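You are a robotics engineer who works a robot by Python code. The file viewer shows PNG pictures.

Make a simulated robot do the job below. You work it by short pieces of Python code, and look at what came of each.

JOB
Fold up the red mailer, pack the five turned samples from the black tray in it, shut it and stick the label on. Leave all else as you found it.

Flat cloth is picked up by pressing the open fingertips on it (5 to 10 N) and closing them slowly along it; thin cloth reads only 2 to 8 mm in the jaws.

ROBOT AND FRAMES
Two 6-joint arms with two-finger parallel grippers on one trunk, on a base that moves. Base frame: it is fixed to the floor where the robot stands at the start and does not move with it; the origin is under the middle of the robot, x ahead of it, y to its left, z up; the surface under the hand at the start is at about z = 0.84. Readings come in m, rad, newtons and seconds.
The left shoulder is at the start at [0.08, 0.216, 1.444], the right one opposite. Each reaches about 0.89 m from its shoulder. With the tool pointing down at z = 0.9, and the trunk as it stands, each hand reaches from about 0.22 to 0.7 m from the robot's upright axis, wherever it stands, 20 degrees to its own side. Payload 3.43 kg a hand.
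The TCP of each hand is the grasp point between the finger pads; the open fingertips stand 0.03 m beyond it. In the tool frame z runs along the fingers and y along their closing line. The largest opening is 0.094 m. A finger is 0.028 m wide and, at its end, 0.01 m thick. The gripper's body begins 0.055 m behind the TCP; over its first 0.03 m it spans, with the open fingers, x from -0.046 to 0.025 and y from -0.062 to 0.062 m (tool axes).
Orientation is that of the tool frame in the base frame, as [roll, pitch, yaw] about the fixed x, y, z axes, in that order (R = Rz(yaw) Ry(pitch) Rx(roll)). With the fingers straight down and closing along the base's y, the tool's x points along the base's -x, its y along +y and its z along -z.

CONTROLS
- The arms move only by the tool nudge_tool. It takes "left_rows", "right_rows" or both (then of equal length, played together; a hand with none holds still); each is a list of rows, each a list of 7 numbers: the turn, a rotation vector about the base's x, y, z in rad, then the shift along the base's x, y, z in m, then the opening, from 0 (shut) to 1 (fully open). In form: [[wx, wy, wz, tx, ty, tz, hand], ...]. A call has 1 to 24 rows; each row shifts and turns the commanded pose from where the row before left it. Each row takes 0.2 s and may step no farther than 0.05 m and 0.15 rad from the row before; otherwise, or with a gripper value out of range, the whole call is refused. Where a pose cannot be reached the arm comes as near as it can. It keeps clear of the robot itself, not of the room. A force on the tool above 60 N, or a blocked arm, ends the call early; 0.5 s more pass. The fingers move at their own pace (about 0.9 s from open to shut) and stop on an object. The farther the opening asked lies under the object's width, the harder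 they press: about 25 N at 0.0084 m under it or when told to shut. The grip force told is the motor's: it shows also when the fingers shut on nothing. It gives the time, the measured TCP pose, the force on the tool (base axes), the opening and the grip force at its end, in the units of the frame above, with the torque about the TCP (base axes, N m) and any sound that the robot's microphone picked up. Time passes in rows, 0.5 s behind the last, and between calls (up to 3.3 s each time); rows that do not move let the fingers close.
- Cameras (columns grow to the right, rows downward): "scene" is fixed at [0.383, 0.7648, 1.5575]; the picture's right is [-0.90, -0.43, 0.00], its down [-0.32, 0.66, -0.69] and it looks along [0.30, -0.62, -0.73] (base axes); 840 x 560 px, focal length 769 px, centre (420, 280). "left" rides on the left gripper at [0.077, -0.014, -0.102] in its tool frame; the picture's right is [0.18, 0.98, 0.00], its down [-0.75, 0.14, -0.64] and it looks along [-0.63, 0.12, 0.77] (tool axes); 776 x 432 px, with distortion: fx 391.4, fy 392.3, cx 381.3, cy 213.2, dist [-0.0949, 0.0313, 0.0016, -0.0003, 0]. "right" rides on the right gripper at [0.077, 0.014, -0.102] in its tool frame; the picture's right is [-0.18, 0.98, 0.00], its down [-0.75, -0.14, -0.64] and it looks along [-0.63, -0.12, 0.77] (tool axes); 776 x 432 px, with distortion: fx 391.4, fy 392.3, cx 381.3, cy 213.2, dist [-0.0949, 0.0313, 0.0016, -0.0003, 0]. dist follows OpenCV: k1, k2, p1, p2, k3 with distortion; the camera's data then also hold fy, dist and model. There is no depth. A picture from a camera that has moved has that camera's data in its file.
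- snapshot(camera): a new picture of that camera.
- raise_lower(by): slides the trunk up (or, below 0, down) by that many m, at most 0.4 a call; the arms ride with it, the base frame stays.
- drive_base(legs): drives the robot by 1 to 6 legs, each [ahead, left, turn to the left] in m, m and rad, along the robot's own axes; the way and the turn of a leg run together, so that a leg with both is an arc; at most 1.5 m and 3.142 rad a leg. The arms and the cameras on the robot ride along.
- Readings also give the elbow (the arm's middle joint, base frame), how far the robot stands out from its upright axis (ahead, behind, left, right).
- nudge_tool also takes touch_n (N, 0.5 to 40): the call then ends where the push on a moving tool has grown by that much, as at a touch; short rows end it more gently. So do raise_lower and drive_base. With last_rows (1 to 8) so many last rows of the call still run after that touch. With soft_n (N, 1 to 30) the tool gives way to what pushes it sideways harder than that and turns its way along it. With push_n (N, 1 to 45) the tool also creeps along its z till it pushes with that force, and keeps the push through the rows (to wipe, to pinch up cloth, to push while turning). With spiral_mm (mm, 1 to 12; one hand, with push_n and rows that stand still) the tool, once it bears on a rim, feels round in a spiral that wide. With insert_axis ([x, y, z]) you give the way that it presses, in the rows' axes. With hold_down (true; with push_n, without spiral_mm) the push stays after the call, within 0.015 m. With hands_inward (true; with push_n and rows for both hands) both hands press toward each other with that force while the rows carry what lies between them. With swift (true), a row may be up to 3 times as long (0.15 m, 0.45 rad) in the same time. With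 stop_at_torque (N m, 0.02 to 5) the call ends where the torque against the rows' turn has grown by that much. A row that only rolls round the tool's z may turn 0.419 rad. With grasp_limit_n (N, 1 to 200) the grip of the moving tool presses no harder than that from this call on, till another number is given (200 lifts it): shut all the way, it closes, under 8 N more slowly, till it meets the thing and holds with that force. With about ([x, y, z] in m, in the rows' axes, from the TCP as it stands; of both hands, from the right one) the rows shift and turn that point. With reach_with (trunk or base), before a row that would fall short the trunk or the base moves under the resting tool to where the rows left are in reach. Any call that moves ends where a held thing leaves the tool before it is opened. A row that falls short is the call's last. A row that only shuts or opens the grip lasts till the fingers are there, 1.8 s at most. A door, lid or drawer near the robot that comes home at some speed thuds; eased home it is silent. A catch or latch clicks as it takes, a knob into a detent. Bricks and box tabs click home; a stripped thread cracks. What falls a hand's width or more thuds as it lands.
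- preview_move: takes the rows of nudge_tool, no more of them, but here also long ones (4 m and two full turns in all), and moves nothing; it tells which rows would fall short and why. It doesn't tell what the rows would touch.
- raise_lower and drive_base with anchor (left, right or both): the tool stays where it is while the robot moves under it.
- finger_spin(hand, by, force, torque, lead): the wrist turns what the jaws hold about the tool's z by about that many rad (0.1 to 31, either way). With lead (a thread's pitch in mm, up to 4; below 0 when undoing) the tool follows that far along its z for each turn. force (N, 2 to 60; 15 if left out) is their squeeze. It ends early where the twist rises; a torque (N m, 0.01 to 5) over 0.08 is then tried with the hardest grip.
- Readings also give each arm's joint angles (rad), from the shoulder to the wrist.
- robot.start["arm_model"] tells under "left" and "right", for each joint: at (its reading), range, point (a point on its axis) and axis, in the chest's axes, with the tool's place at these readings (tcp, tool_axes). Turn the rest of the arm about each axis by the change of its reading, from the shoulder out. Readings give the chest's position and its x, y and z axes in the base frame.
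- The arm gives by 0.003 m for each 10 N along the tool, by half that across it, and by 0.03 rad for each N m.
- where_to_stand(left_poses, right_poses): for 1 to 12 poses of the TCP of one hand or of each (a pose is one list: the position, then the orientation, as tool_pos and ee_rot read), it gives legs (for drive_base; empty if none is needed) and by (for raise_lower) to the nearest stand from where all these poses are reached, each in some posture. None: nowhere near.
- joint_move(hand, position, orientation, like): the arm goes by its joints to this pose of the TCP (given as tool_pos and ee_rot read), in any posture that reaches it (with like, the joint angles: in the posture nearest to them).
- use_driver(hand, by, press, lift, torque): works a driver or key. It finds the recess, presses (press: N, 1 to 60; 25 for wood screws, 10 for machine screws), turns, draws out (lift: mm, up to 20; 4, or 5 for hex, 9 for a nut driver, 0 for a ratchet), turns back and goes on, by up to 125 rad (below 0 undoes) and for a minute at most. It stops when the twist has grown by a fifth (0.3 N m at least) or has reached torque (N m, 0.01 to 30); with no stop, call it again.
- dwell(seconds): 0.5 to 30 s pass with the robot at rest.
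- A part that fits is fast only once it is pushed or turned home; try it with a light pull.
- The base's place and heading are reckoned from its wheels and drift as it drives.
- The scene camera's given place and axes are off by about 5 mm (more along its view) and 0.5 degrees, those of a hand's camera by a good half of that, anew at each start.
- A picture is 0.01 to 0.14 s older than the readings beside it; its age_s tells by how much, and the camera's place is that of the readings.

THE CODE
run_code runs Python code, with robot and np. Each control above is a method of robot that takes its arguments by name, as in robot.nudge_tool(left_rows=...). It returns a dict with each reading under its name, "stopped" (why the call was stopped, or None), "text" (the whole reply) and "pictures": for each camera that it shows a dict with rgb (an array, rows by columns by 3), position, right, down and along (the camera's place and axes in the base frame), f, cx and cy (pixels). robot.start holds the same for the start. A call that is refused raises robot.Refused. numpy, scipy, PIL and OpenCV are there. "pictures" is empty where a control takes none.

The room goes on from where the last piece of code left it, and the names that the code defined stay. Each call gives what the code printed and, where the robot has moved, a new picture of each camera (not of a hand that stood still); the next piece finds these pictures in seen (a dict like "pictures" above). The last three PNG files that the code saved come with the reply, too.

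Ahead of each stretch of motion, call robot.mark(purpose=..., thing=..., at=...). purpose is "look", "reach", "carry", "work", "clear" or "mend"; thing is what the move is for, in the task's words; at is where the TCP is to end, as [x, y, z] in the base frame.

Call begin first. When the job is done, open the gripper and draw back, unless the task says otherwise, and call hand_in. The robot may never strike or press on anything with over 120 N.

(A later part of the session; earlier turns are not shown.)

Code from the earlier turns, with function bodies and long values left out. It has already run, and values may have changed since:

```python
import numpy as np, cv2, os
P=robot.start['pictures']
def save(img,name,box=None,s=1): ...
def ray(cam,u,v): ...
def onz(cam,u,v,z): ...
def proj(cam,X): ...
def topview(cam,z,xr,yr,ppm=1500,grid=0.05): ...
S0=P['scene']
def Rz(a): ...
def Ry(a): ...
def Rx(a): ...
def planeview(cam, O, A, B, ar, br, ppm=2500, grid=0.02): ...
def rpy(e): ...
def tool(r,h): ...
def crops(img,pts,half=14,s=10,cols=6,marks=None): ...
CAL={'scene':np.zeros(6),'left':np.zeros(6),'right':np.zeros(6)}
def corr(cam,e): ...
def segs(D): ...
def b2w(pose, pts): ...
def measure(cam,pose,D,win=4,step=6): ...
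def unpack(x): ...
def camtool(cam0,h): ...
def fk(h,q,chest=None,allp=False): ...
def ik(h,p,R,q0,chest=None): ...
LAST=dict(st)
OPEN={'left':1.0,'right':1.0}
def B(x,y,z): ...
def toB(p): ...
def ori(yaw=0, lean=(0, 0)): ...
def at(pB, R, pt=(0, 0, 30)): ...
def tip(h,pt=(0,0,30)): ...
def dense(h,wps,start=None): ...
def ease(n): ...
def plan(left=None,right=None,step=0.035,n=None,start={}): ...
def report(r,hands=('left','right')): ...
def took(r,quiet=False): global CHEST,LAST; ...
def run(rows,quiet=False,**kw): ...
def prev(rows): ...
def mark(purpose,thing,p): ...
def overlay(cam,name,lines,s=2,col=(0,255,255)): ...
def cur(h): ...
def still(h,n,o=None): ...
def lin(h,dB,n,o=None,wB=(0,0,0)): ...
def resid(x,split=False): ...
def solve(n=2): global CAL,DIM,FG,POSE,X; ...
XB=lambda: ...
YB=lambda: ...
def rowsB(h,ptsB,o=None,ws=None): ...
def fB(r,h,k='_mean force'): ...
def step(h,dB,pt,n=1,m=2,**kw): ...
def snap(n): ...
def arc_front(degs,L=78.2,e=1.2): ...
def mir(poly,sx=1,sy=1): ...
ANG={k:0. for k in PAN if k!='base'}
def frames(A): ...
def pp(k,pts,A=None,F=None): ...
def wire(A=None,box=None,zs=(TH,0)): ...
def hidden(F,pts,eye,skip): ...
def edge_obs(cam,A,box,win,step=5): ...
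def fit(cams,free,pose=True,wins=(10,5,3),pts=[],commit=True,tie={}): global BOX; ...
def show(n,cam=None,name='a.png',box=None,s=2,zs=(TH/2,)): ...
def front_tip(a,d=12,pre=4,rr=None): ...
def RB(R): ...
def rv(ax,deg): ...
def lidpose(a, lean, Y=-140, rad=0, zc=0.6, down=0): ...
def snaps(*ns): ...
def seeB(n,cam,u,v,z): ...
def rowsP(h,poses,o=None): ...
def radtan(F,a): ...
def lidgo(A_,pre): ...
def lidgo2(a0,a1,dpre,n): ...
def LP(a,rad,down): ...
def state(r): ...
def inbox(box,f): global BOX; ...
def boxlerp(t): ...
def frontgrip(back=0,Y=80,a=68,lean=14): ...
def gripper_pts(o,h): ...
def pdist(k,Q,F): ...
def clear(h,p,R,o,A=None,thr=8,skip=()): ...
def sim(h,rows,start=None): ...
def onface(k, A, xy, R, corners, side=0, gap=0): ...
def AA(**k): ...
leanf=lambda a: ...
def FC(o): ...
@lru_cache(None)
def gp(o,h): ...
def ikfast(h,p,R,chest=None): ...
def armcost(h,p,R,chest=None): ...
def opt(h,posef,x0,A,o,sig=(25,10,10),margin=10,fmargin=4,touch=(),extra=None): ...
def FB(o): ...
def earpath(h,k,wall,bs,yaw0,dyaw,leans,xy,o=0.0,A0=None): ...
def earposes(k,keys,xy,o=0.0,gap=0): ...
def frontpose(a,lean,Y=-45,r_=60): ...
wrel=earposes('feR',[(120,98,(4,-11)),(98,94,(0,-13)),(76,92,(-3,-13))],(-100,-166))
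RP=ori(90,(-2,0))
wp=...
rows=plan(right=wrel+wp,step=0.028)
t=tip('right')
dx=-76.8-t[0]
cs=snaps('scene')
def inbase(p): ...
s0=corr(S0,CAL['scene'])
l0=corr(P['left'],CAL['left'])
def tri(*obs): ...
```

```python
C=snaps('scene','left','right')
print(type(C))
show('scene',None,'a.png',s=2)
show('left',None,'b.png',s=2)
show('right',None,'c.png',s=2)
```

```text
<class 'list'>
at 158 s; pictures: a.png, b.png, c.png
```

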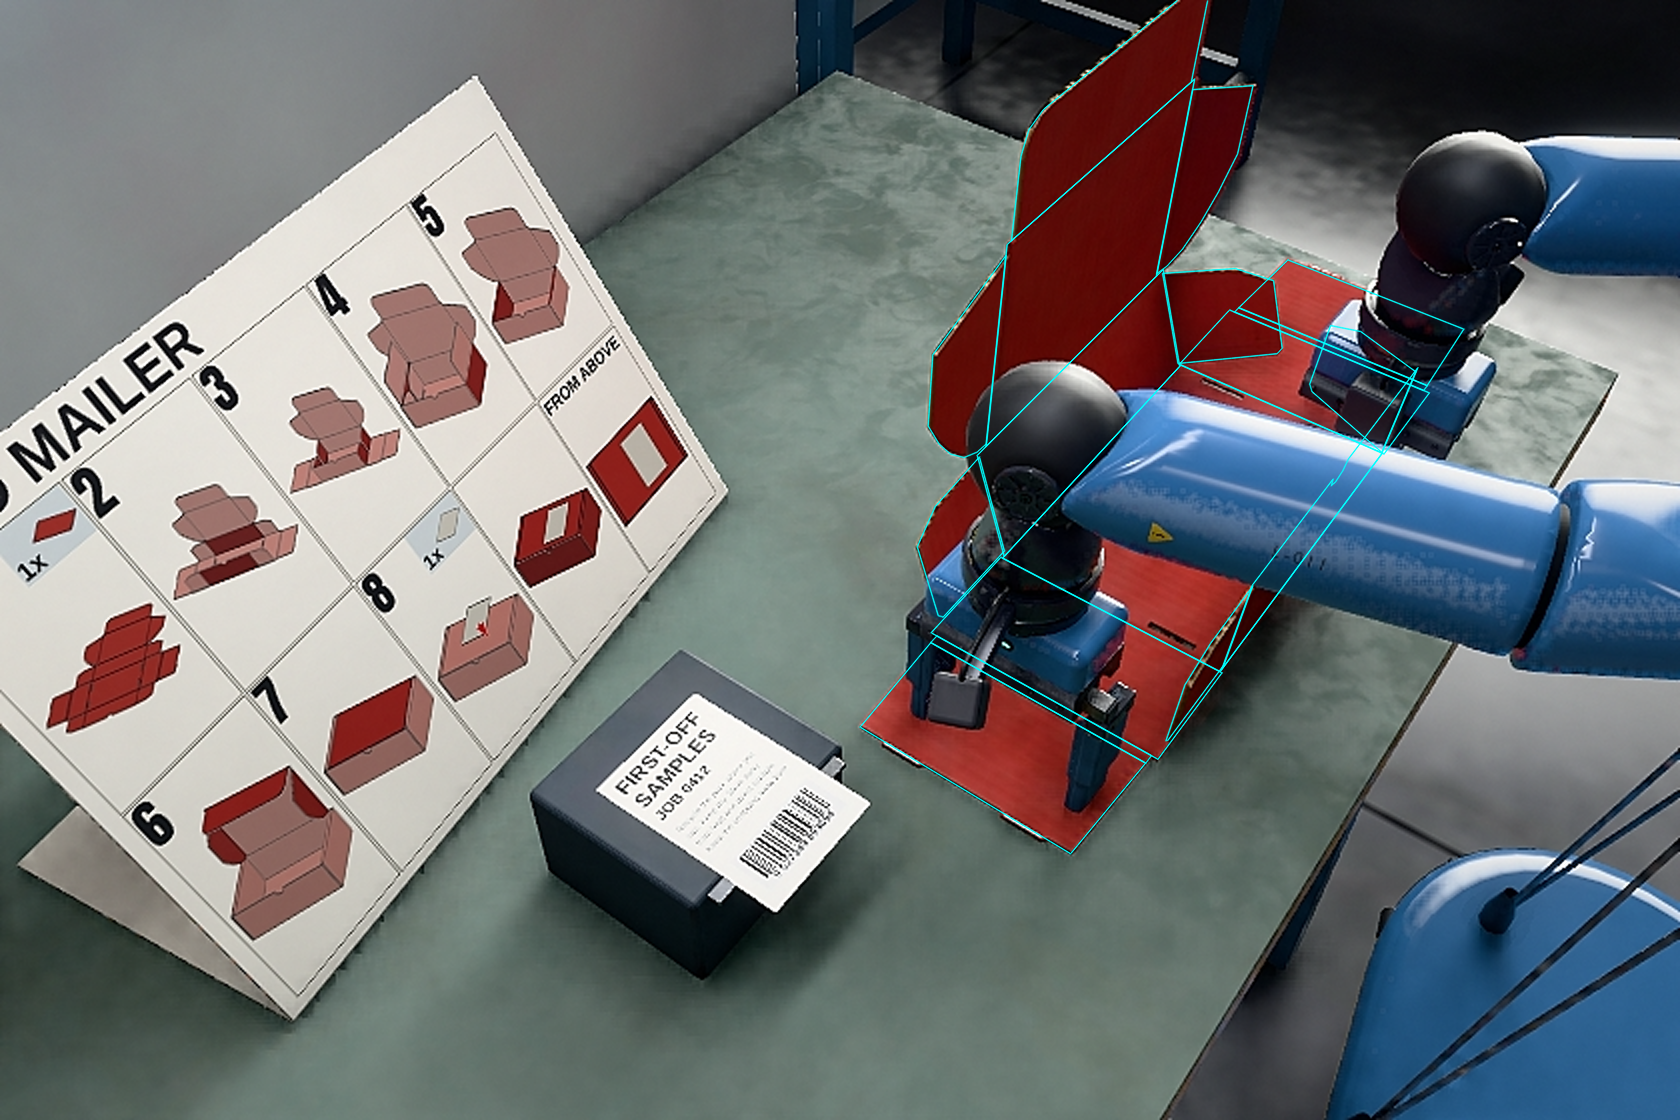

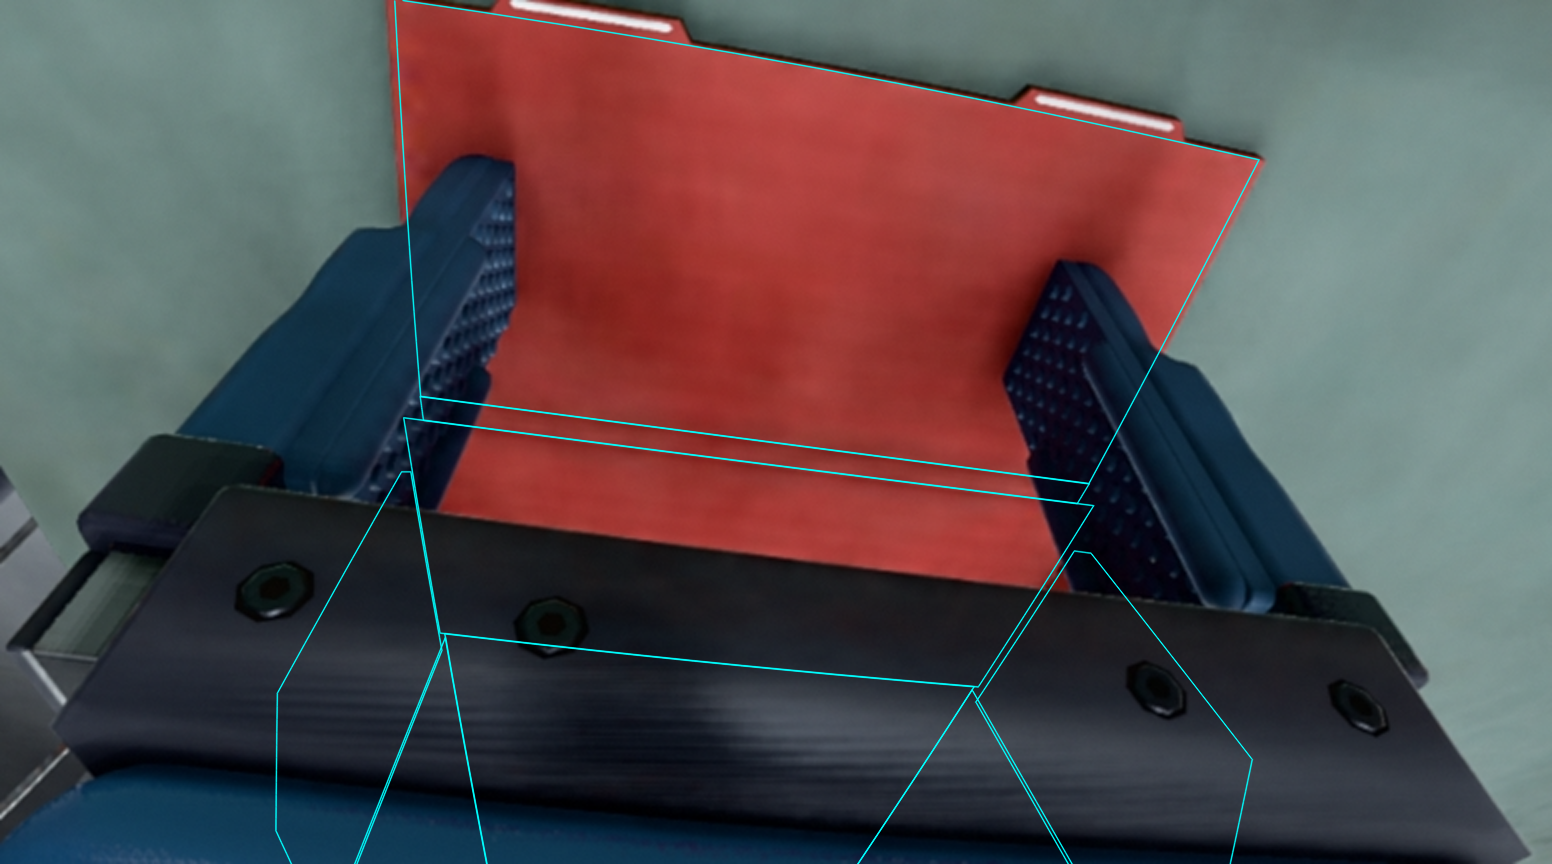

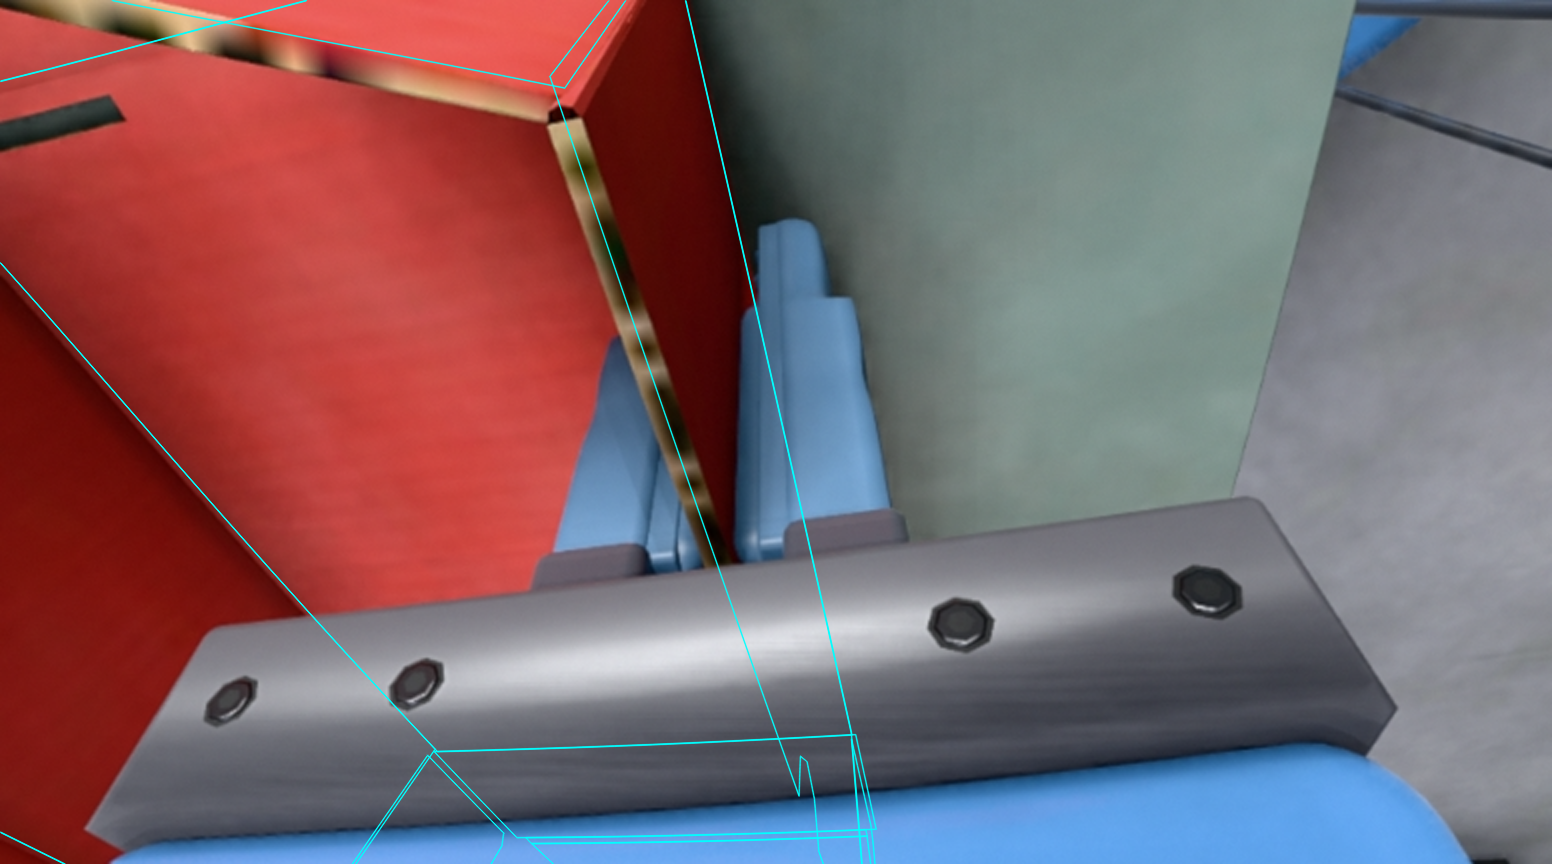

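```python
from scipy.spatial import cKDTree
def allpts(h,p,R,o): return np.vstack([p+G@R.T/1000 for G in gripper_pts(o,h).values()])
def handgap(h,p,R,o,other=None):
    g='right' if h=='left' else 'left'
    q=other or (*cur(g),LAST[g+'_opening']/0.094)
    return round(float(cKDTree(allpts(g,*q)).query(allpts(h,p,R,o))[0].min()*1000),1)
DO=np.array([0.583,0.346]); DX=np.array([0.689,0.326])-DO; DX/=np.linalg.norm(DX); DY=np.array([-DX[1],DX[0]])
def envgap(h,p,R,o):
    Q=allpts(h,p,R,o); u=(Q[:,:2]-DO)@DX; v=(Q[:,:2]-DO)@DY
    d=np.linalg.norm(np.c_[np.maximum(0,np.maximum(-0.035-u,u-0.11)),np.maximum(0,np.maximum(-v,v-0.115)),np.maximum(0,Q[:,2]-0.917)],axis=1).min()
    c=np.hypot(np.maximum(0,0.766-Q[:,0]),np.maximum(0,0.145-Q[:,1])).min()
    return round(d*1000),round(c*1000)
def chk(h,rows,start=None,A=None,thr=8,every=1,skip=()):
    for i,(p,R,o) in enumerate(sim(h,rows,start)):
        if i%every: continue
        k=ikfast(h,p,R); AAi=A(i) if callable(A) else A
        print(i,toB(p+R[:,2]*0.03).round(),round(o,2),clear(h,p,R,o,AAi,thr=thr,skip=skip),'hand',handgap(h,p,R,o),'env',envgap(h,p,R,o),'D%.3f q6 %.2f q7 %.2f el %.2f'%(k['D'],k['q6'],k['q7'],k['el']))
keysF=[(0,-10,(-20,4)),(20,-22,(-18,8)),(45,-42,(-14,12)),(70,-62,(-8,14)),(95,-80,(-2,14)),(120,-92,(5,13)),(140,-100,(9,12)),(155,-104,(10,12)),(166,-106,(10,12))]
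WF=earposes('feL',keysF,(-92,168))
for (b,_,_),(p,R,o) in zip(keysF,WF):
    k=ikfast('left',p,R)
    print(b,toB(p+R[:,2]*0.03).round(),clear('left',p,R,0,AA(feL=b),thr=12),handgap('left',p,R,0),{n:round(float(k[n]),2) for n in('D','el','q6','q7')})
```

```text
0 [-94. 168.  16.] {'finger+1/feL': -0.0, 'finger-1/feL': 1.7} 127.2 {'D': 0.46, 'el': 1.9, 'q6': 1.34, 'q7': -0.44}
20 [-73. 170.  17.] {'finger+1/feL': -0.0, 'finger+1/oL': 9.8, 'finger-1/feL': 0.4, 'finger-1/oL': 11.3} 133.2 {'D': 0.48, 'el': 1.83, 'q6': 1.42, 'q7': -0.68}
45 [-51. 163.  18.] {'finger+1/feL': 0.5, 'finger+1/oL': 10.5, 'finger-1/feL': 0.0, 'finger-1/oL': 10.4} 134.7 {'D': 0.5, 'el': 1.72, 'q6': 1.51, 'q7': -1.01}
70 [-33. 148.  19.] {'finger+1/feL': 1.4, 'finger+1/oL': 11.8, 'finger-1/feL': -0.0, 'finger-1/oL': 11.8} 128.1 {'D': 0.53, 'el': 1.62, 'q6': 1.6, 'q7': -1.3}
95 [-23. 127.  19.] {'finger+1/feL': 2.6, 'finger-1/feL': -0.0} 109.5 {'D': 0.55, 'el': 1.52, 'q6': 1.67, 'q7': -1.54}
120 [-22. 104.  19.] {'finger+1/feL': 4.6, 'finger-1/feL': 0.0} 89.2 {'D': 0.56, 'el': 1.43, 'q6': 1.75, 'q7': -1.67}
140 [-29.  85.  19.] {'finger+1/base': 11.5, 'finger+1/feL': 6.2, 'finger-1/feL': 0.0} 72.0 {'D': 0.57, 'el': 1.39, 'q6': 1.8, 'q7': -1.76}
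155 [-39.  74.  18.] {'finger+1/base': 10.9, 'finger+1/feL': 7.6, 'finger-1/feL': -0.0} 60.1 {'D': 0.57, 'el': 1.41, 'q6': 1.81, 'q7': -1.8}
166 [-49.  67.  18.] {'finger+1/base': 10.5, 'finger+1/feL': 8.5, 'finger-1/base': 11.6, 'finger-1/feL': 0.0} 51.1 {'D': 0.56, 'el': 1.45, 'q6': 1.82, 'q7': -1.82}
at 158 s; pictures: none, as the robot has not moved
```

```python
WF=earposes('feL',keysF[:6],(-92,168))+earposes('feL',keysF[6:],(-92,165))
p,R=cur('left'); st=(p-np.array([0,0,0.011]),R)
app=[(*at((-6,243,20),ori(-86)),0.75),(*at((-50,238,30),ori(-55,(-6,1))),0.2),(*at((-98,214,26),ori(-26,(-14,3))),0.0),(*at((-106,182,18),ori(-12,(-19,4))),0.0)]
rows1=plan(left=app+[WF[0]],start={'left':st},step=0.04)
chk('left',rows1,st)
e=sim('left',rows1,st)[-1]
OPEN_=OPEN['left']; OPEN['left']=0.0
rows2=plan(left=WF[1:6],start={'left':e[:2]},step=0.028)
OPEN['left']=OPEN_
rows={'left_rows':rows1['left_rows']+rows2['left_rows']}
print(len(rows1['left_rows']),len(rows2['left_rows']),np.linalg.norm(np.array(rows['left_rows'])[:,:3],axis=1).max())
prev(rows)
```

```text
0 [ -5. 243.   8.] 0.88 {'finger+1/iL': 5.2, 'finger-1/iL': 5.2} hand 206.4 env (49, 183) D0.577 q6 1.62 q7 -1.84 el 1.36
1 [ -7. 243.  22.] 0.71 {} hand 205.6 env (64, 192) D0.566 q6 1.66 q7 -1.75 el 1.42
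2 [-14. 243.  26.] 0.59 {} hand 203.8 env (69, 202) D0.555 q6 1.66 q7 -1.64 el 1.47
3 [-25. 242.  28.] 0.46 {} hand 201.5 env (67, 212) D0.542 q6 1.67 q7 -1.53 el 1.54
4 [-36. 240.  29.] 0.34 {} hand 199.3 env (66, 224) D0.528 q6 1.66 q7 -1.42 el 1.60
5 [-48. 238.  30.] 0.22 {} hand 197.4 env (71, 237) D0.515 q6 1.65 q7 -1.31 el 1.66
6 [-59. 235.  30.] 0.16 {} hand 193.3 env (80, 251) D0.503 q6 1.63 q7 -1.21 el 1.71
7 [-72. 230.  29.] 0.11 {} hand 187.0 env (94, 268) D0.491 q6 1.61 q7 -1.10 el 1.77
8 [-84. 224.  28.] 0.07 {} hand 180.0 env (107, 285) D0.478 q6 1.58 q7 -0.99 el 1.82
9 [-94. 217.  27.] 0.02 {} hand 173.1 env (117, 302) D0.468 q6 1.54 q7 -0.88 el 1.86
10 [-102.  209.   25.] 0.0 {} hand 165.8 env (128, 316) D0.460 q6 1.49 q7 -0.77 el 1.89
11 [-107.  194.   21.] 0.0 {} hand 152.4 env (142, 327) D0.454 q6 1.42 q7 -0.63 el 1.92
12 [-104.  178.   17.] 0.0 {} hand 138.0 env (152, 330) D0.453 q6 1.37 q7 -0.51 el 1.92
13 [-94. 168.  16.] 0.0 {'finger+1/feL': -0.0, 'finger-1/feL': 1.7} hand 127.2 env (153, 323) D0.458 q6 1.34 q7 -0.44 el 1.90
14 18 0.12226730677550374
preview: every row is in reach
at 158 s; pictures: scene
```

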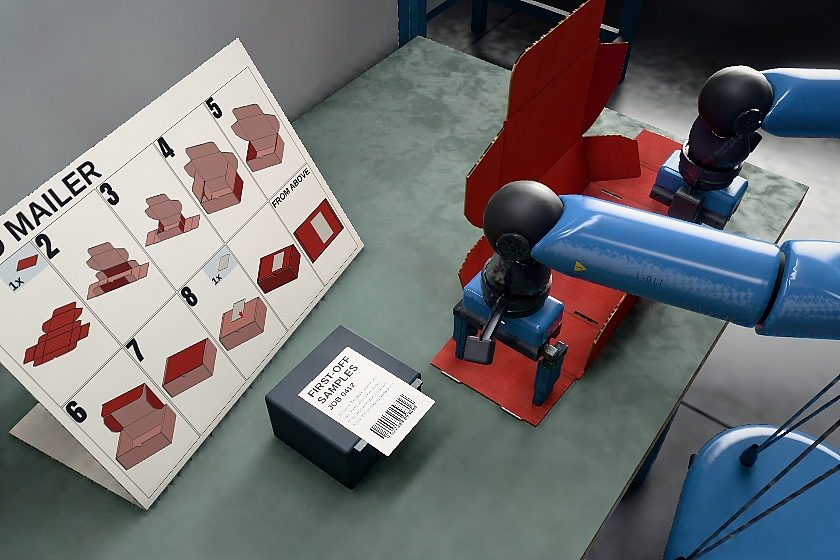

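```python
mark('reach','front-left ear of the mailer',WF[0][0])
r=run(rows1)
if not r['stopped']:
    rows2=plan(left=WF[1:6],step=0.028)
    mark('work','fold the front-left ear in',WF[5][0])
    r=run(rows2)
ANG['feL']=120
C=snaps('scene','left','right')
show('scene',C[0][1],'a.png',box=(400,100,820,450),s=3)
show('left',C[1][1],'b.png',s=1)
```

```text
stopped: None | clock 161.4
left tipB [-96.  167.1  14.1] zB [ 0.346 -0.07  -0.936] yB [ 0.177  0.984 -0.008] F_B [-0.4 -0.5  0.4] T_B [-0.03 -0.03  0.02] open 0.0 grip 19.8
right tipB [-76.8 -55.    4.4] zB [ 0.044  0.006 -0.999] yB [-0.999  0.001 -0.043] F_B [-0.8 -5.6 18.8] T_B [ 0.   -0.02 -0.02] open 0.0071 grip 25.1
  > right_still pressing with: 20
  > left joints allow a turn about the tool's z of: [2.443, -3.316]
stopped: None | clock 165.5
left tipB [-21.1 105.3  18.2] zB [-0.085 -0.221 -0.971] yB [ 0.996 -0.047 -0.076] F_B [0.5 0.7 0.7] T_B [ 0.   -0.02 -0.03] open 0.0 grip 20.0
right tipB [-76.9 -54.7   4.4] zB [ 0.043  0.007 -0.999] yB [-0.999  0.001 -0.043] F_B [-0.8 -5.1 19.9] T_B [-0.02 -0.02  0.01] open 0.0071 grip 25.3
  > right_still pressing with: 20
  > left joints allow a turn about the tool's z of: [1.222, -4.538]
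at 165 s; pictures: scene, left, a.png, b.png
```

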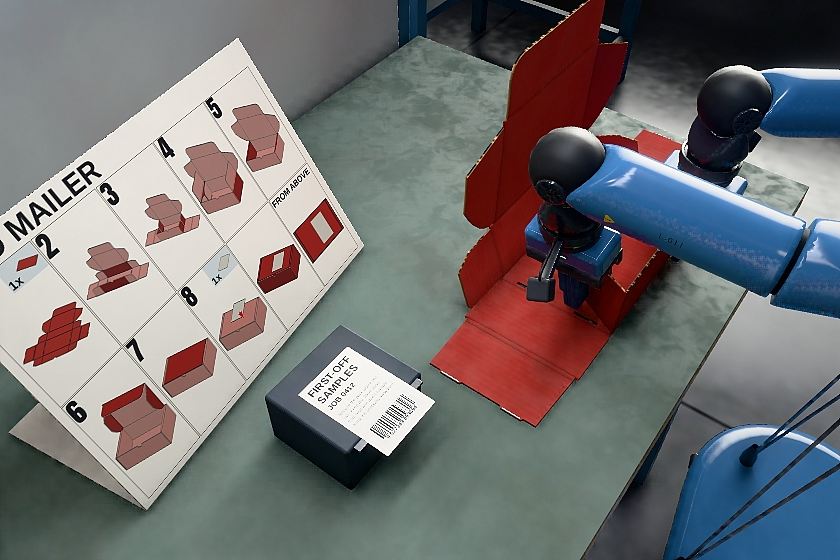

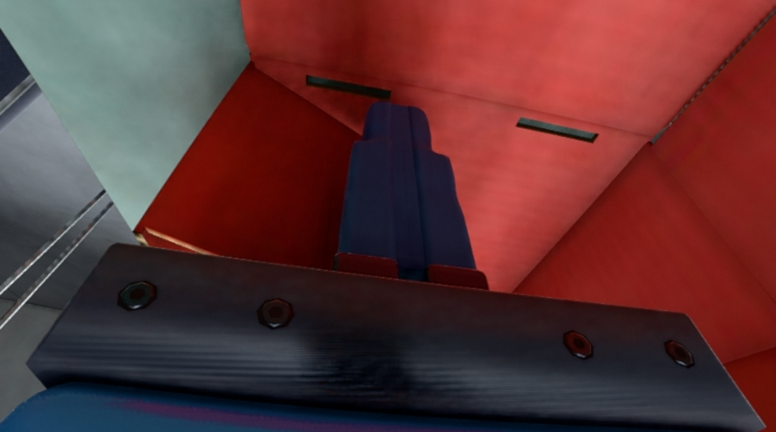

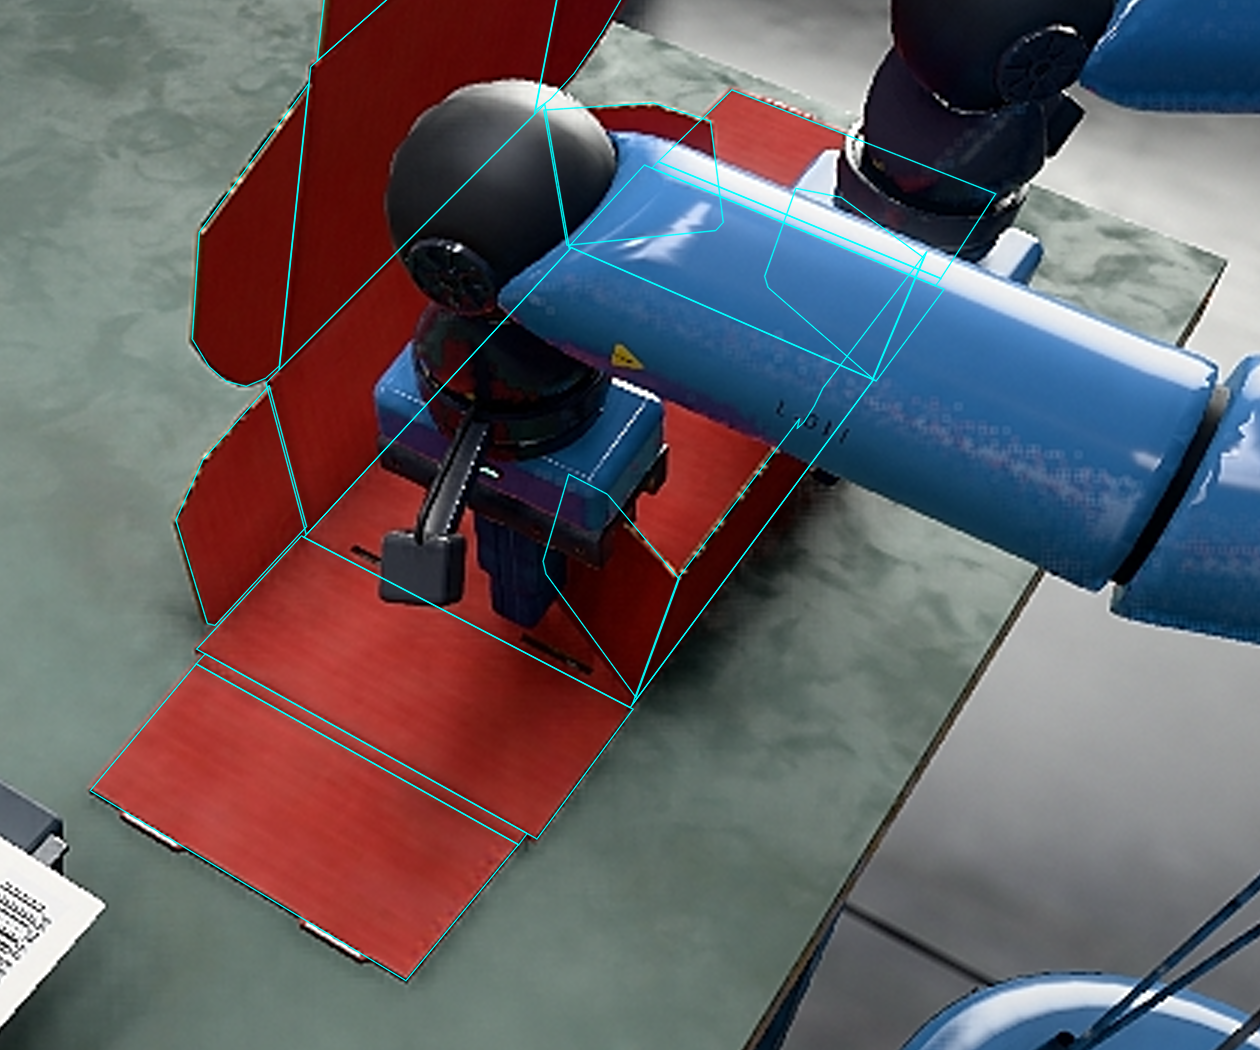

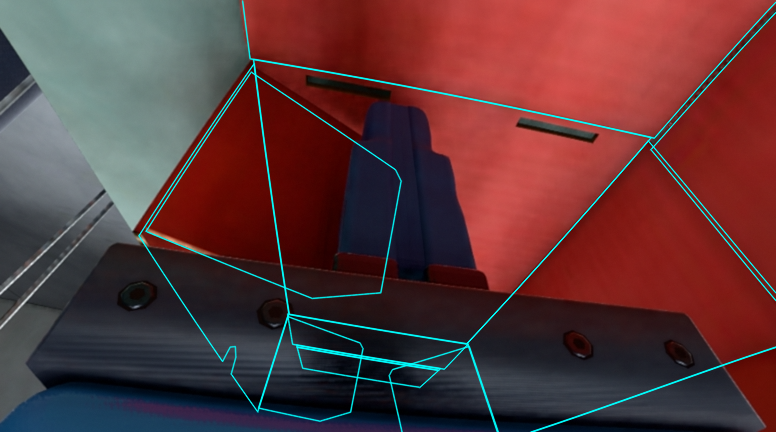

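```python
rows=plan(left=WF[6:],step=0.012)
print(len(rows['left_rows']))
mark('work','crease the front-left ear',WF[-1][0])
r=run(rows,touch_n=3.5)
def earang(k,h='left',o=0.0):
    p,R=cur(h); Q=toB(p+np.array(FB(o),float)@R.T/1000)
    best=None
    for b in np.arange(0,181,0.5):
        Rk,tk=frames(AA(**{k:b}))[k]; q=(Q-tk)@Rk
        if (np.abs(q[:,1])>120).any() and q[:,2].max()<=0: return b
print(earang('feL'))
C=snaps('scene','left')
ANG['feL']=earang('feL') or 160
show('scene',C[0][1],'a.png',box=(480,180,760,400),s=4)
```

```text
9
stopped: None | clock 167.9
left tipB [-49.1  69.5  18.3] zB [-0.179 -0.207 -0.962] yB [ 0.952 -0.281 -0.117] F_B [-0.1  0.4 -0.3] T_B [ 0.02  0.01 -0.02] open 0.0 grip 19.6
right tipB [-76.8 -54.9   4.4] zB [ 0.044  0.006 -0.999] yB [-0.999  0.001 -0.044] F_B [-0.3 -4.4 20. ] T_B [ 0.06 -0.07  0.  ] open 0.0071 grip 25.0
  > right_still pressing with: 20
  > left joints allow a turn about the tool's z of: [1.047, -4.712]
166.0
at 168 s; pictures: scene, left, a.png
```

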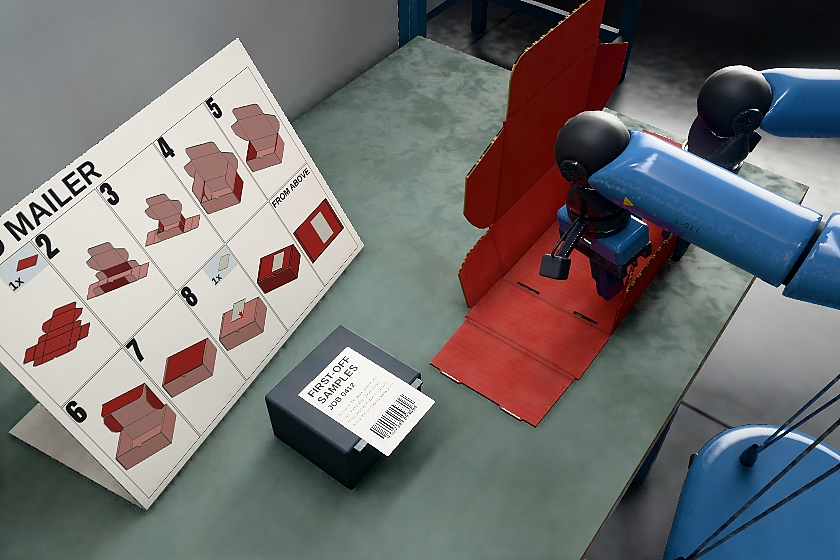

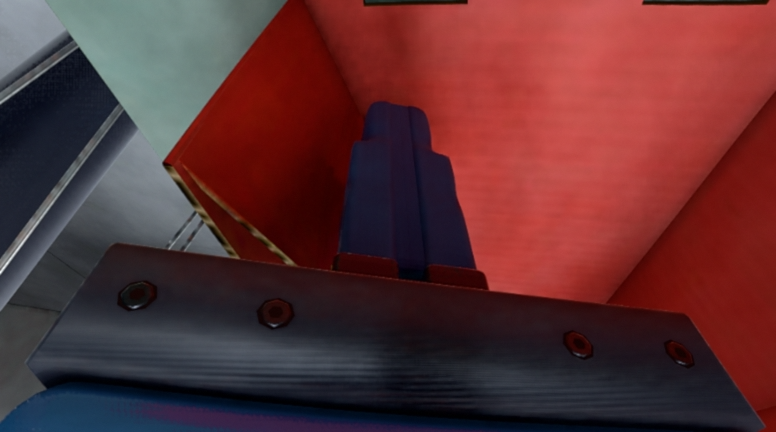

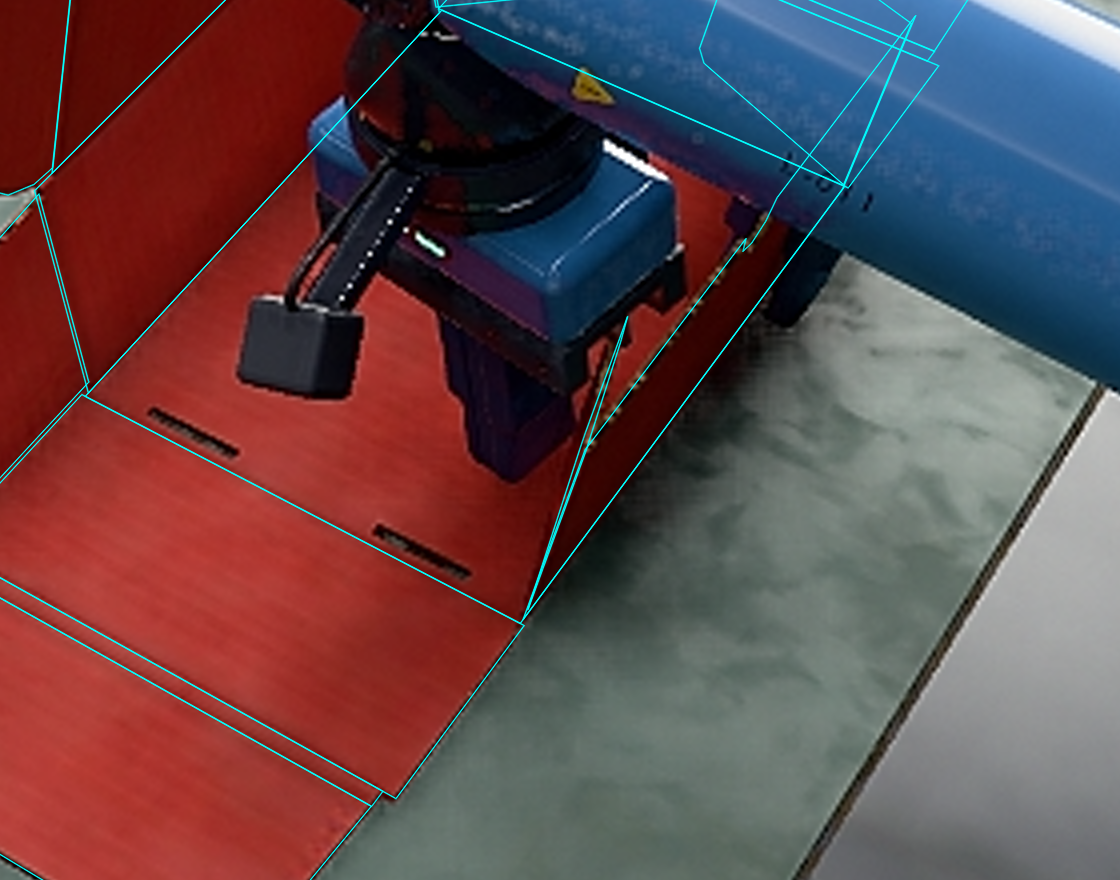

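```python
ANG['feL']=86
keysB=[(0,-118,(-7,26)),(18,-109,(1,26)),(40,-101,(4,27)),(62,-86,(-2,28)),(85,-70,(-8,24)),(108,-55,(-12,18)),(125,-43,(-14,15)),(140,-36,(-15,13)),(154,-32,(-15,12)),(165,-30,(-15,11))]
WB=earposes('beL',keysB[:7],(93,167))+earposes('beL',keysB[7:],(93,163))
def contact(k,p,R,o,A,h='left'):
    G=gripper_pts(o,h); Q=toB(p+np.vstack([G['finger+1'],G['finger-1']])@R.T/1000)
    for b in np.arange(180,-1,-1.):
        a=dict(A); a[k]=b; F=frames(a); d=pdist(k,Q,F)
        if d.min()<0.5: 
            q=(Q[d.argmin()]-F[k][1])@F[k][0]; return b,q.round()[:2]
for (b,_,_),(p,R,o) in zip(keysB,WB):
    k=ikfast('left',p,R)
    print(b,toB(p+R[:,2]*0.03).round(),clear('left',p,R,0,AA(beL=b),thr=12),clear('left',p,R,0,AA(beL=b,back=78),thr=5,skip=('beL',)),handgap('left',p,R,0),envgap('left',p,R,0),{n:round(float(k[n]),2) for n in('D','el','q6','q7')},contact('beL',p,R,0,AA()),contact('beL',p,R,0,AA(back=78)))
```

```text
0 [ 98. 167.  11.] {'finger+1/table': 6.7, 'finger+1/beL': -1.3, 'finger-1/table': 3.6, 'finger-1/beL': -1.5, 'finger-1/oL': 10.3, 'body/wL': 9.2} {'body/wL': 2.5} 211.1 (18, 89) {'D': 0.65, 'el': 0.84, 'q6': 1.42, 'q7': -2.44} (np.float64(19.0), array([126., 187.])) (np.float64(15.0), array([133., 188.]))
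18 [ 83. 170.  16.] {'finger+1/beL': 0.4, 'finger+1/oL': 11.9, 'finger-1/beL': -1.4, 'finger-1/oL': 6.3, 'body/wL': 9.2} {'body/wL': 1.3} 212.1 (16, 99) {'D': 0.66, 'el': 0.73, 'q6': 1.51, 'q7': -2.26} (np.float64(25.0), array([124., 186.])) (np.float64(20.0), array([132., 186.]))
40 [ 64. 167.  23.] {'finger+1/beL': 5.8, 'finger-1/beL': 0.0} {'body/wL': -0.9} 203.1 (21, 107) {'D': 0.65, 'el': 0.82, 'q6': 1.61, 'q7': -2.09} (np.float64(40.0), array([ 95., 168.])) (np.float64(38.0), array([ 99., 166.]))
62 [ 47. 155.  29.] {'finger+1/beL': 5.0, 'finger-1/beL': -0.0} {} 181.8 (36, 147) {'D': 0.62, 'el': 1.11, 'q6': 1.64, 'q7': -1.8} (np.float64(62.0), array([ 96., 170.])) (np.float64(61.0), array([102., 168.]))
85 [ 35. 137.  34.] {'finger+1/beL': 4.2, 'finger-1/beL': 0.0} {} 146.8 (67, 174) {'D': 0.58, 'el': 1.36, 'q6': 1.6, 'q7': -1.46} (np.float64(85.0), array([ 97., 172.])) (np.float64(85.0), array([104., 169.]))
108 [ 31. 114.  35.] {'finger+1/beL': 3.0, 'finger-1/feL': 11.1, 'finger-1/beL': -0.0} {} 109.2 (120, 188) {'D': 0.55, 'el': 1.5, 'q6': 1.52, 'q7': -1.12} (np.float64(108.0), array([ 98., 174.])) (np.float64(109.0), array([105., 171.]))
125 [34. 97. 34.] {'finger+1/beL': 2.2, 'finger-1/beL': -0.0} {} 91.9 (159, 192) {'D': 0.54, 'el': 1.54, 'q6': 1.47, 'q7': -0.85} (np.float64(125.0), array([ 99., 176.])) (np.float64(127.0), array([105., 173.]))
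140 [43. 87. 31.] {'finger+1/beL': 0.8, 'finger-1/beL': -0.0} {} 87.7 (179, 189) {'D': 0.55, 'el': 1.51, 'q6': 1.43, 'q7': -0.69} (np.float64(140.0), array([ 99., 173.])) (np.float64(143.0), array([104., 171.]))
154 [51. 77. 28.] {'finger+1/beL': -0.0, 'finger-1/beL': 0.9} {} 82.1 (189, 185) {'D': 0.55, 'el': 1.48, 'q6': 1.41, 'q7': -0.59} (np.float64(154.0), array([103., 155.])) (np.float64(159.0), array([105., 154.]))
165 [57. 72. 26.] {'finger+1/back': 11.0, 'finger+1/beL': -0.0, 'finger-1/beL': 2.5} {'body/lid': 0.4, 'body/wL': 4.4} 78.9 (195, 182) {'D': 0.56, 'el': 1.45, 'q6': 1.4, 'q7': -0.53} (np.float64(165.0), array([102., 157.])) (np.float64(170.0), array([104., 156.]))
at 168 s; pictures: none, as the robot has not moved
```

```python
WB=earposes('beL',keysB[:1],(100,165))+earposes('beL',keysB[1:7],(95,166))+earposes('beL',keysB[7:],(93,163))
rel=earposes('feL',[(145,-104,(9,12)),(120,-100,(6,13)),(95,-98,(0,14)),(76,-98,(-3,15))],(-92,166))
tr=[(*at((0,180,30),ori(-102,(-4,17))),0),(*at((50,207,38),ori(-108,(-6,20))),0),(*at((100,210,38),ori(-114,(-7,21))),0),(*at((122,195,27),ori(-117,(-7,23))),0),(*at((117,172,20),ori(-118,(-7,25))),0)]
rows1=plan(left=rel+tr+[WB[0]],step=0.03)
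chk('left',rows1,None,A=AA(feL=86),skip=('feL',),thr=12)
prev(rows1)
```

```text
0 [-40.  76.  19.] 0.0 {'finger+1/base': 11.0} hand 61.8 env (139, 214) D0.563 q6 1.81 q7 -1.82 el 1.43
1 [-27.  93.  19.] 0.0 {'finger+1/base': 11.8} hand 80.7 env (122, 206) D0.566 q6 1.79 q7 -1.81 el 1.41
2 [-24. 114.  19.] 0.0 {} hand 101.7 env (102, 216) D0.556 q6 1.74 q7 -1.82 el 1.47
3 [-29. 137.  19.] 0.0 {'finger-1/oL': 11.8} hand 123.7 env (81, 227) D0.541 q6 1.69 q7 -1.88 el 1.54
4 [-25. 160.  22.] 0.0 {} hand 148.8 env (59, 221) D0.544 q6 1.69 q7 -1.98 el 1.53
5 [  0. 180.  30.] 0.0 {} hand 174.8 env (42, 193) D0.561 q6 1.69 q7 -2.06 el 1.44
6 [ 24. 197.  35.] 0.0 {} hand 198.9 env (34, 168) D0.580 q6 1.67 q7 -2.15 el 1.34
7 [ 51. 207.  38.] 0.0 {} hand 219.0 env (34, 140) D0.602 q6 1.62 q7 -2.23 el 1.21
8 [ 81. 210.  38.] 0.0 {'finger+1/beL': 8.3} hand 234.2 env (33, 108) D0.626 q6 1.56 q7 -2.30 el 1.05
9 [109. 207.  36.] 0.0 {'finger-1/beL': 11.0} hand 245.7 env (29, 77) D0.649 q6 1.48 q7 -2.38 el 0.87
10 [122. 185.  24.] 0.0 {'finger-1/beL': 4.2, 'body/wL': 5.3} hand 236.0 env (14, 64) D0.664 q6 1.39 q7 -2.44 el 0.71
11 [111. 169.  19.] 0.0 {'finger+1/beL': -0.9, 'finger-1/beL': -1.4, 'body/wL': 2.8} hand 218.9 env (21, 76) D0.657 q6 1.41 q7 -2.43 el 0.78
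12 [100. 165.  18.] 0.0 {'finger+1/beL': -1.4, 'finger-1/beL': -1.5, 'body/wL': 6.0} hand 210.7 env (23, 87) D0.650 q6 1.44 q7 -2.42 el 0.86
preview: every row is in reach
at 168 s; pictures: scene
```

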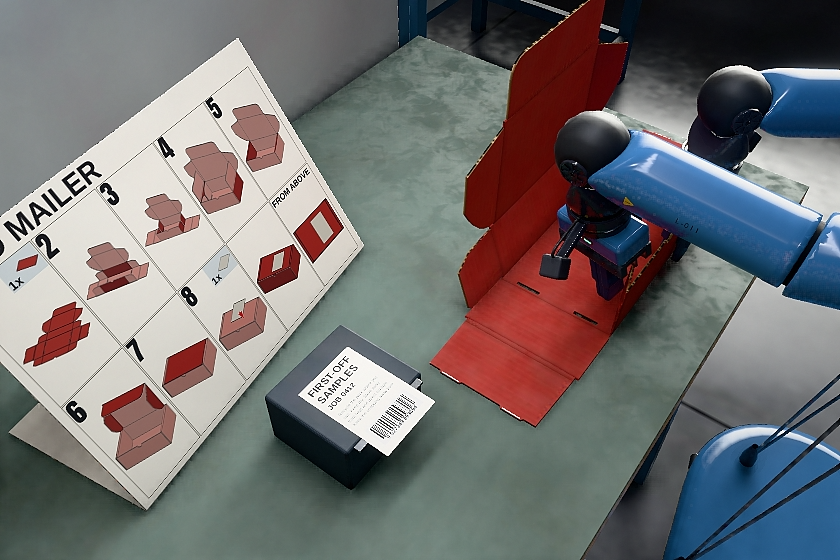

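```python
tr[3]=(*at((120,198,32),ori(-117,(-7,23))),0); tr[4]=(*at((118,176,25),ori(-118,(-7,25))),0)
rows1=plan(left=rel+tr,step=0.028)
mark('reach','back-left ear of the mailer',tr[-1][0])
r=run(rows1)
C=snaps('scene','left','right')
A,_=fit(C[:1],['feL','back','lid','beL','wL'],pose=True,commit=False)
show('scene',C[0][1],'a.png',box=(400,100,820,450),s=3)
```

```text
stopped: None | clock 170.8
left tipB [117.3 176.   26.6] zB [ 0.119 -0.423 -0.898] yB [ 0.859 -0.41   0.306] F_B [ 0.4 -0.4  0.6] T_B [ 0.04 -0.    0.  ] open 0.0 grip 20.1
right tipB [-76.1 -54.2   3.8] zB [ 0.043  0.007 -0.999] yB [-0.999  0.001 -0.043] F_B [-0.3 -3.6 19.9] T_B [-0.01 -0.02 -0.01] open 0.0071 grip 25.0
  > right_still pressing with: 20
  > left joints allow a turn about the tool's z of: [0.524, -5.411]
obs [{'base': 5, 'front': 8, 'lid': 4, 'tuck': 20, 'feL': 10, 'beL': 8, 'wL': 8, 'oL': 12, 'iL': 55, 'beR': 11, 'wR': 18, 'iR': 18}] rms 0.85
box moved [0.2 0.6 0. ] 0.02 {'feL': -0.8, 'back': 71.2, 'lid': 19.0, 'beL': 3.0, 'wL': 0.1}
at 171 s; pictures: scene, left, a.png
```

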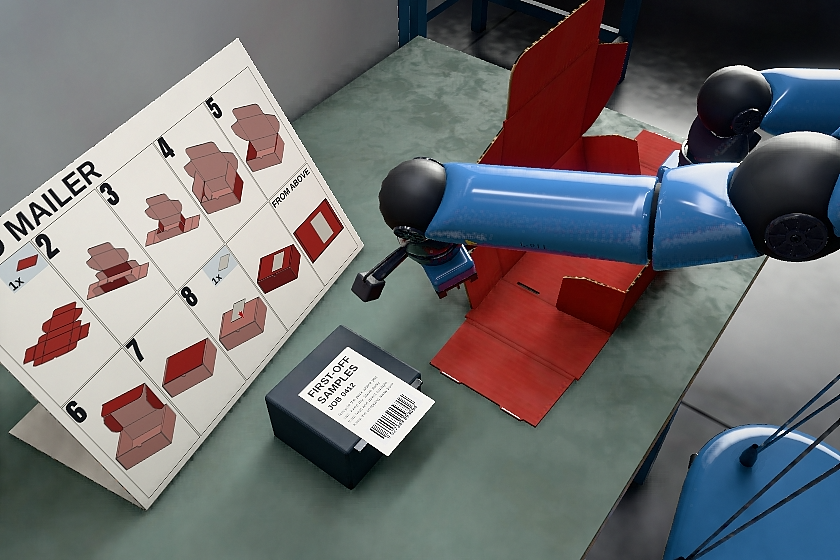

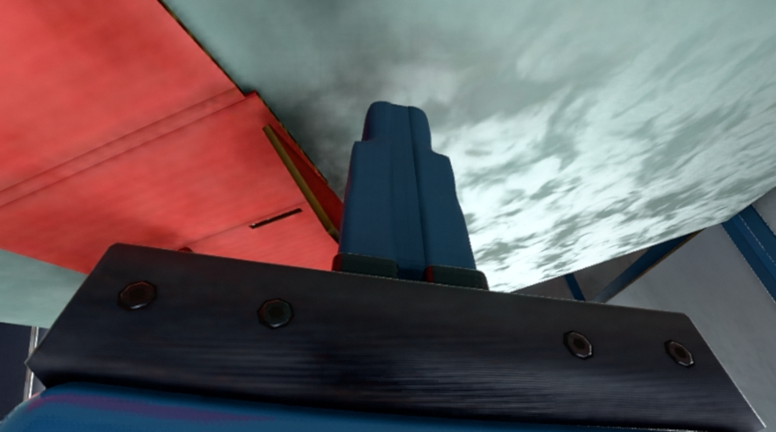

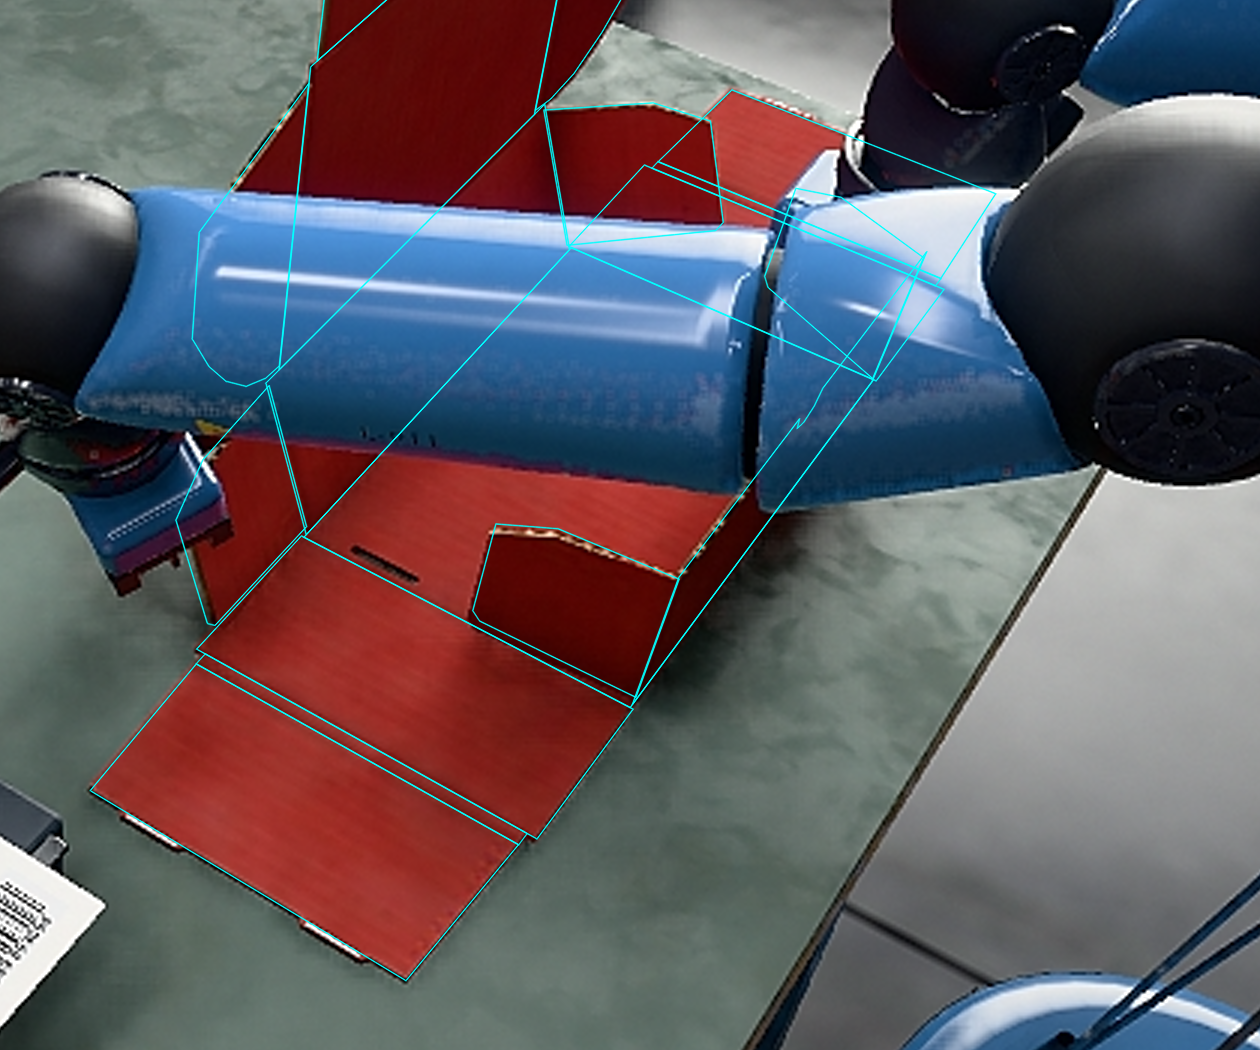

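```python
ANG['feL']=83
rows=plan(left=WB[:8],step=0.032)
print(len(rows['left_rows']))
mark('work','fold the back-left ear in',WB[7][0])
r=run(rows)
ANG['beL']=140
C=snaps('scene','left')
A,_=fit(C[:1],['back','lid','wL'],pose=False,commit=True)
show('scene',C[0][1],'a.png',box=(400,0,820,450),s=3)
show('left',C[1][1],'b.png',s=1)
```

```text
18
stopped: None | clock 174.8
left tipB [40.8 87.6 28.9] zB [ 0.253 -0.22  -0.942] yB [ 0.587  0.809 -0.031] F_B [-0.8  0.3  0.6] T_B [-0.03 -0.03  0.  ] open 0.0 grip 19.0
right tipB [-75.5 -53.8   3.8] zB [ 0.047  0.009 -0.999] yB [-0.999  0.013 -0.047] F_B [ 0.1 -5.5 18.5] T_B [-0.05 -0.08 -0.37] open 0.0071 grip 24.9
  > right_still pressing with: 20
  > left joints allow a turn about the tool's z of: [2.269, -3.665]
obs [{'base': 14, 'front': 13, 'back': 14, 'lid': 7, 'tuck': 16, 'feL': 4, 'beL': 13, 'wL': 32, 'oL': 7, 'iL': 26, 'wR': 6, 'iR': 16}] rms 3.11
box moved [0. 0. 0.] 0.0 {'back': 66.3, 'lid': 16.7, 'wL': 13.5}
at 175 s; pictures: scene, left, a.png, b.png
```

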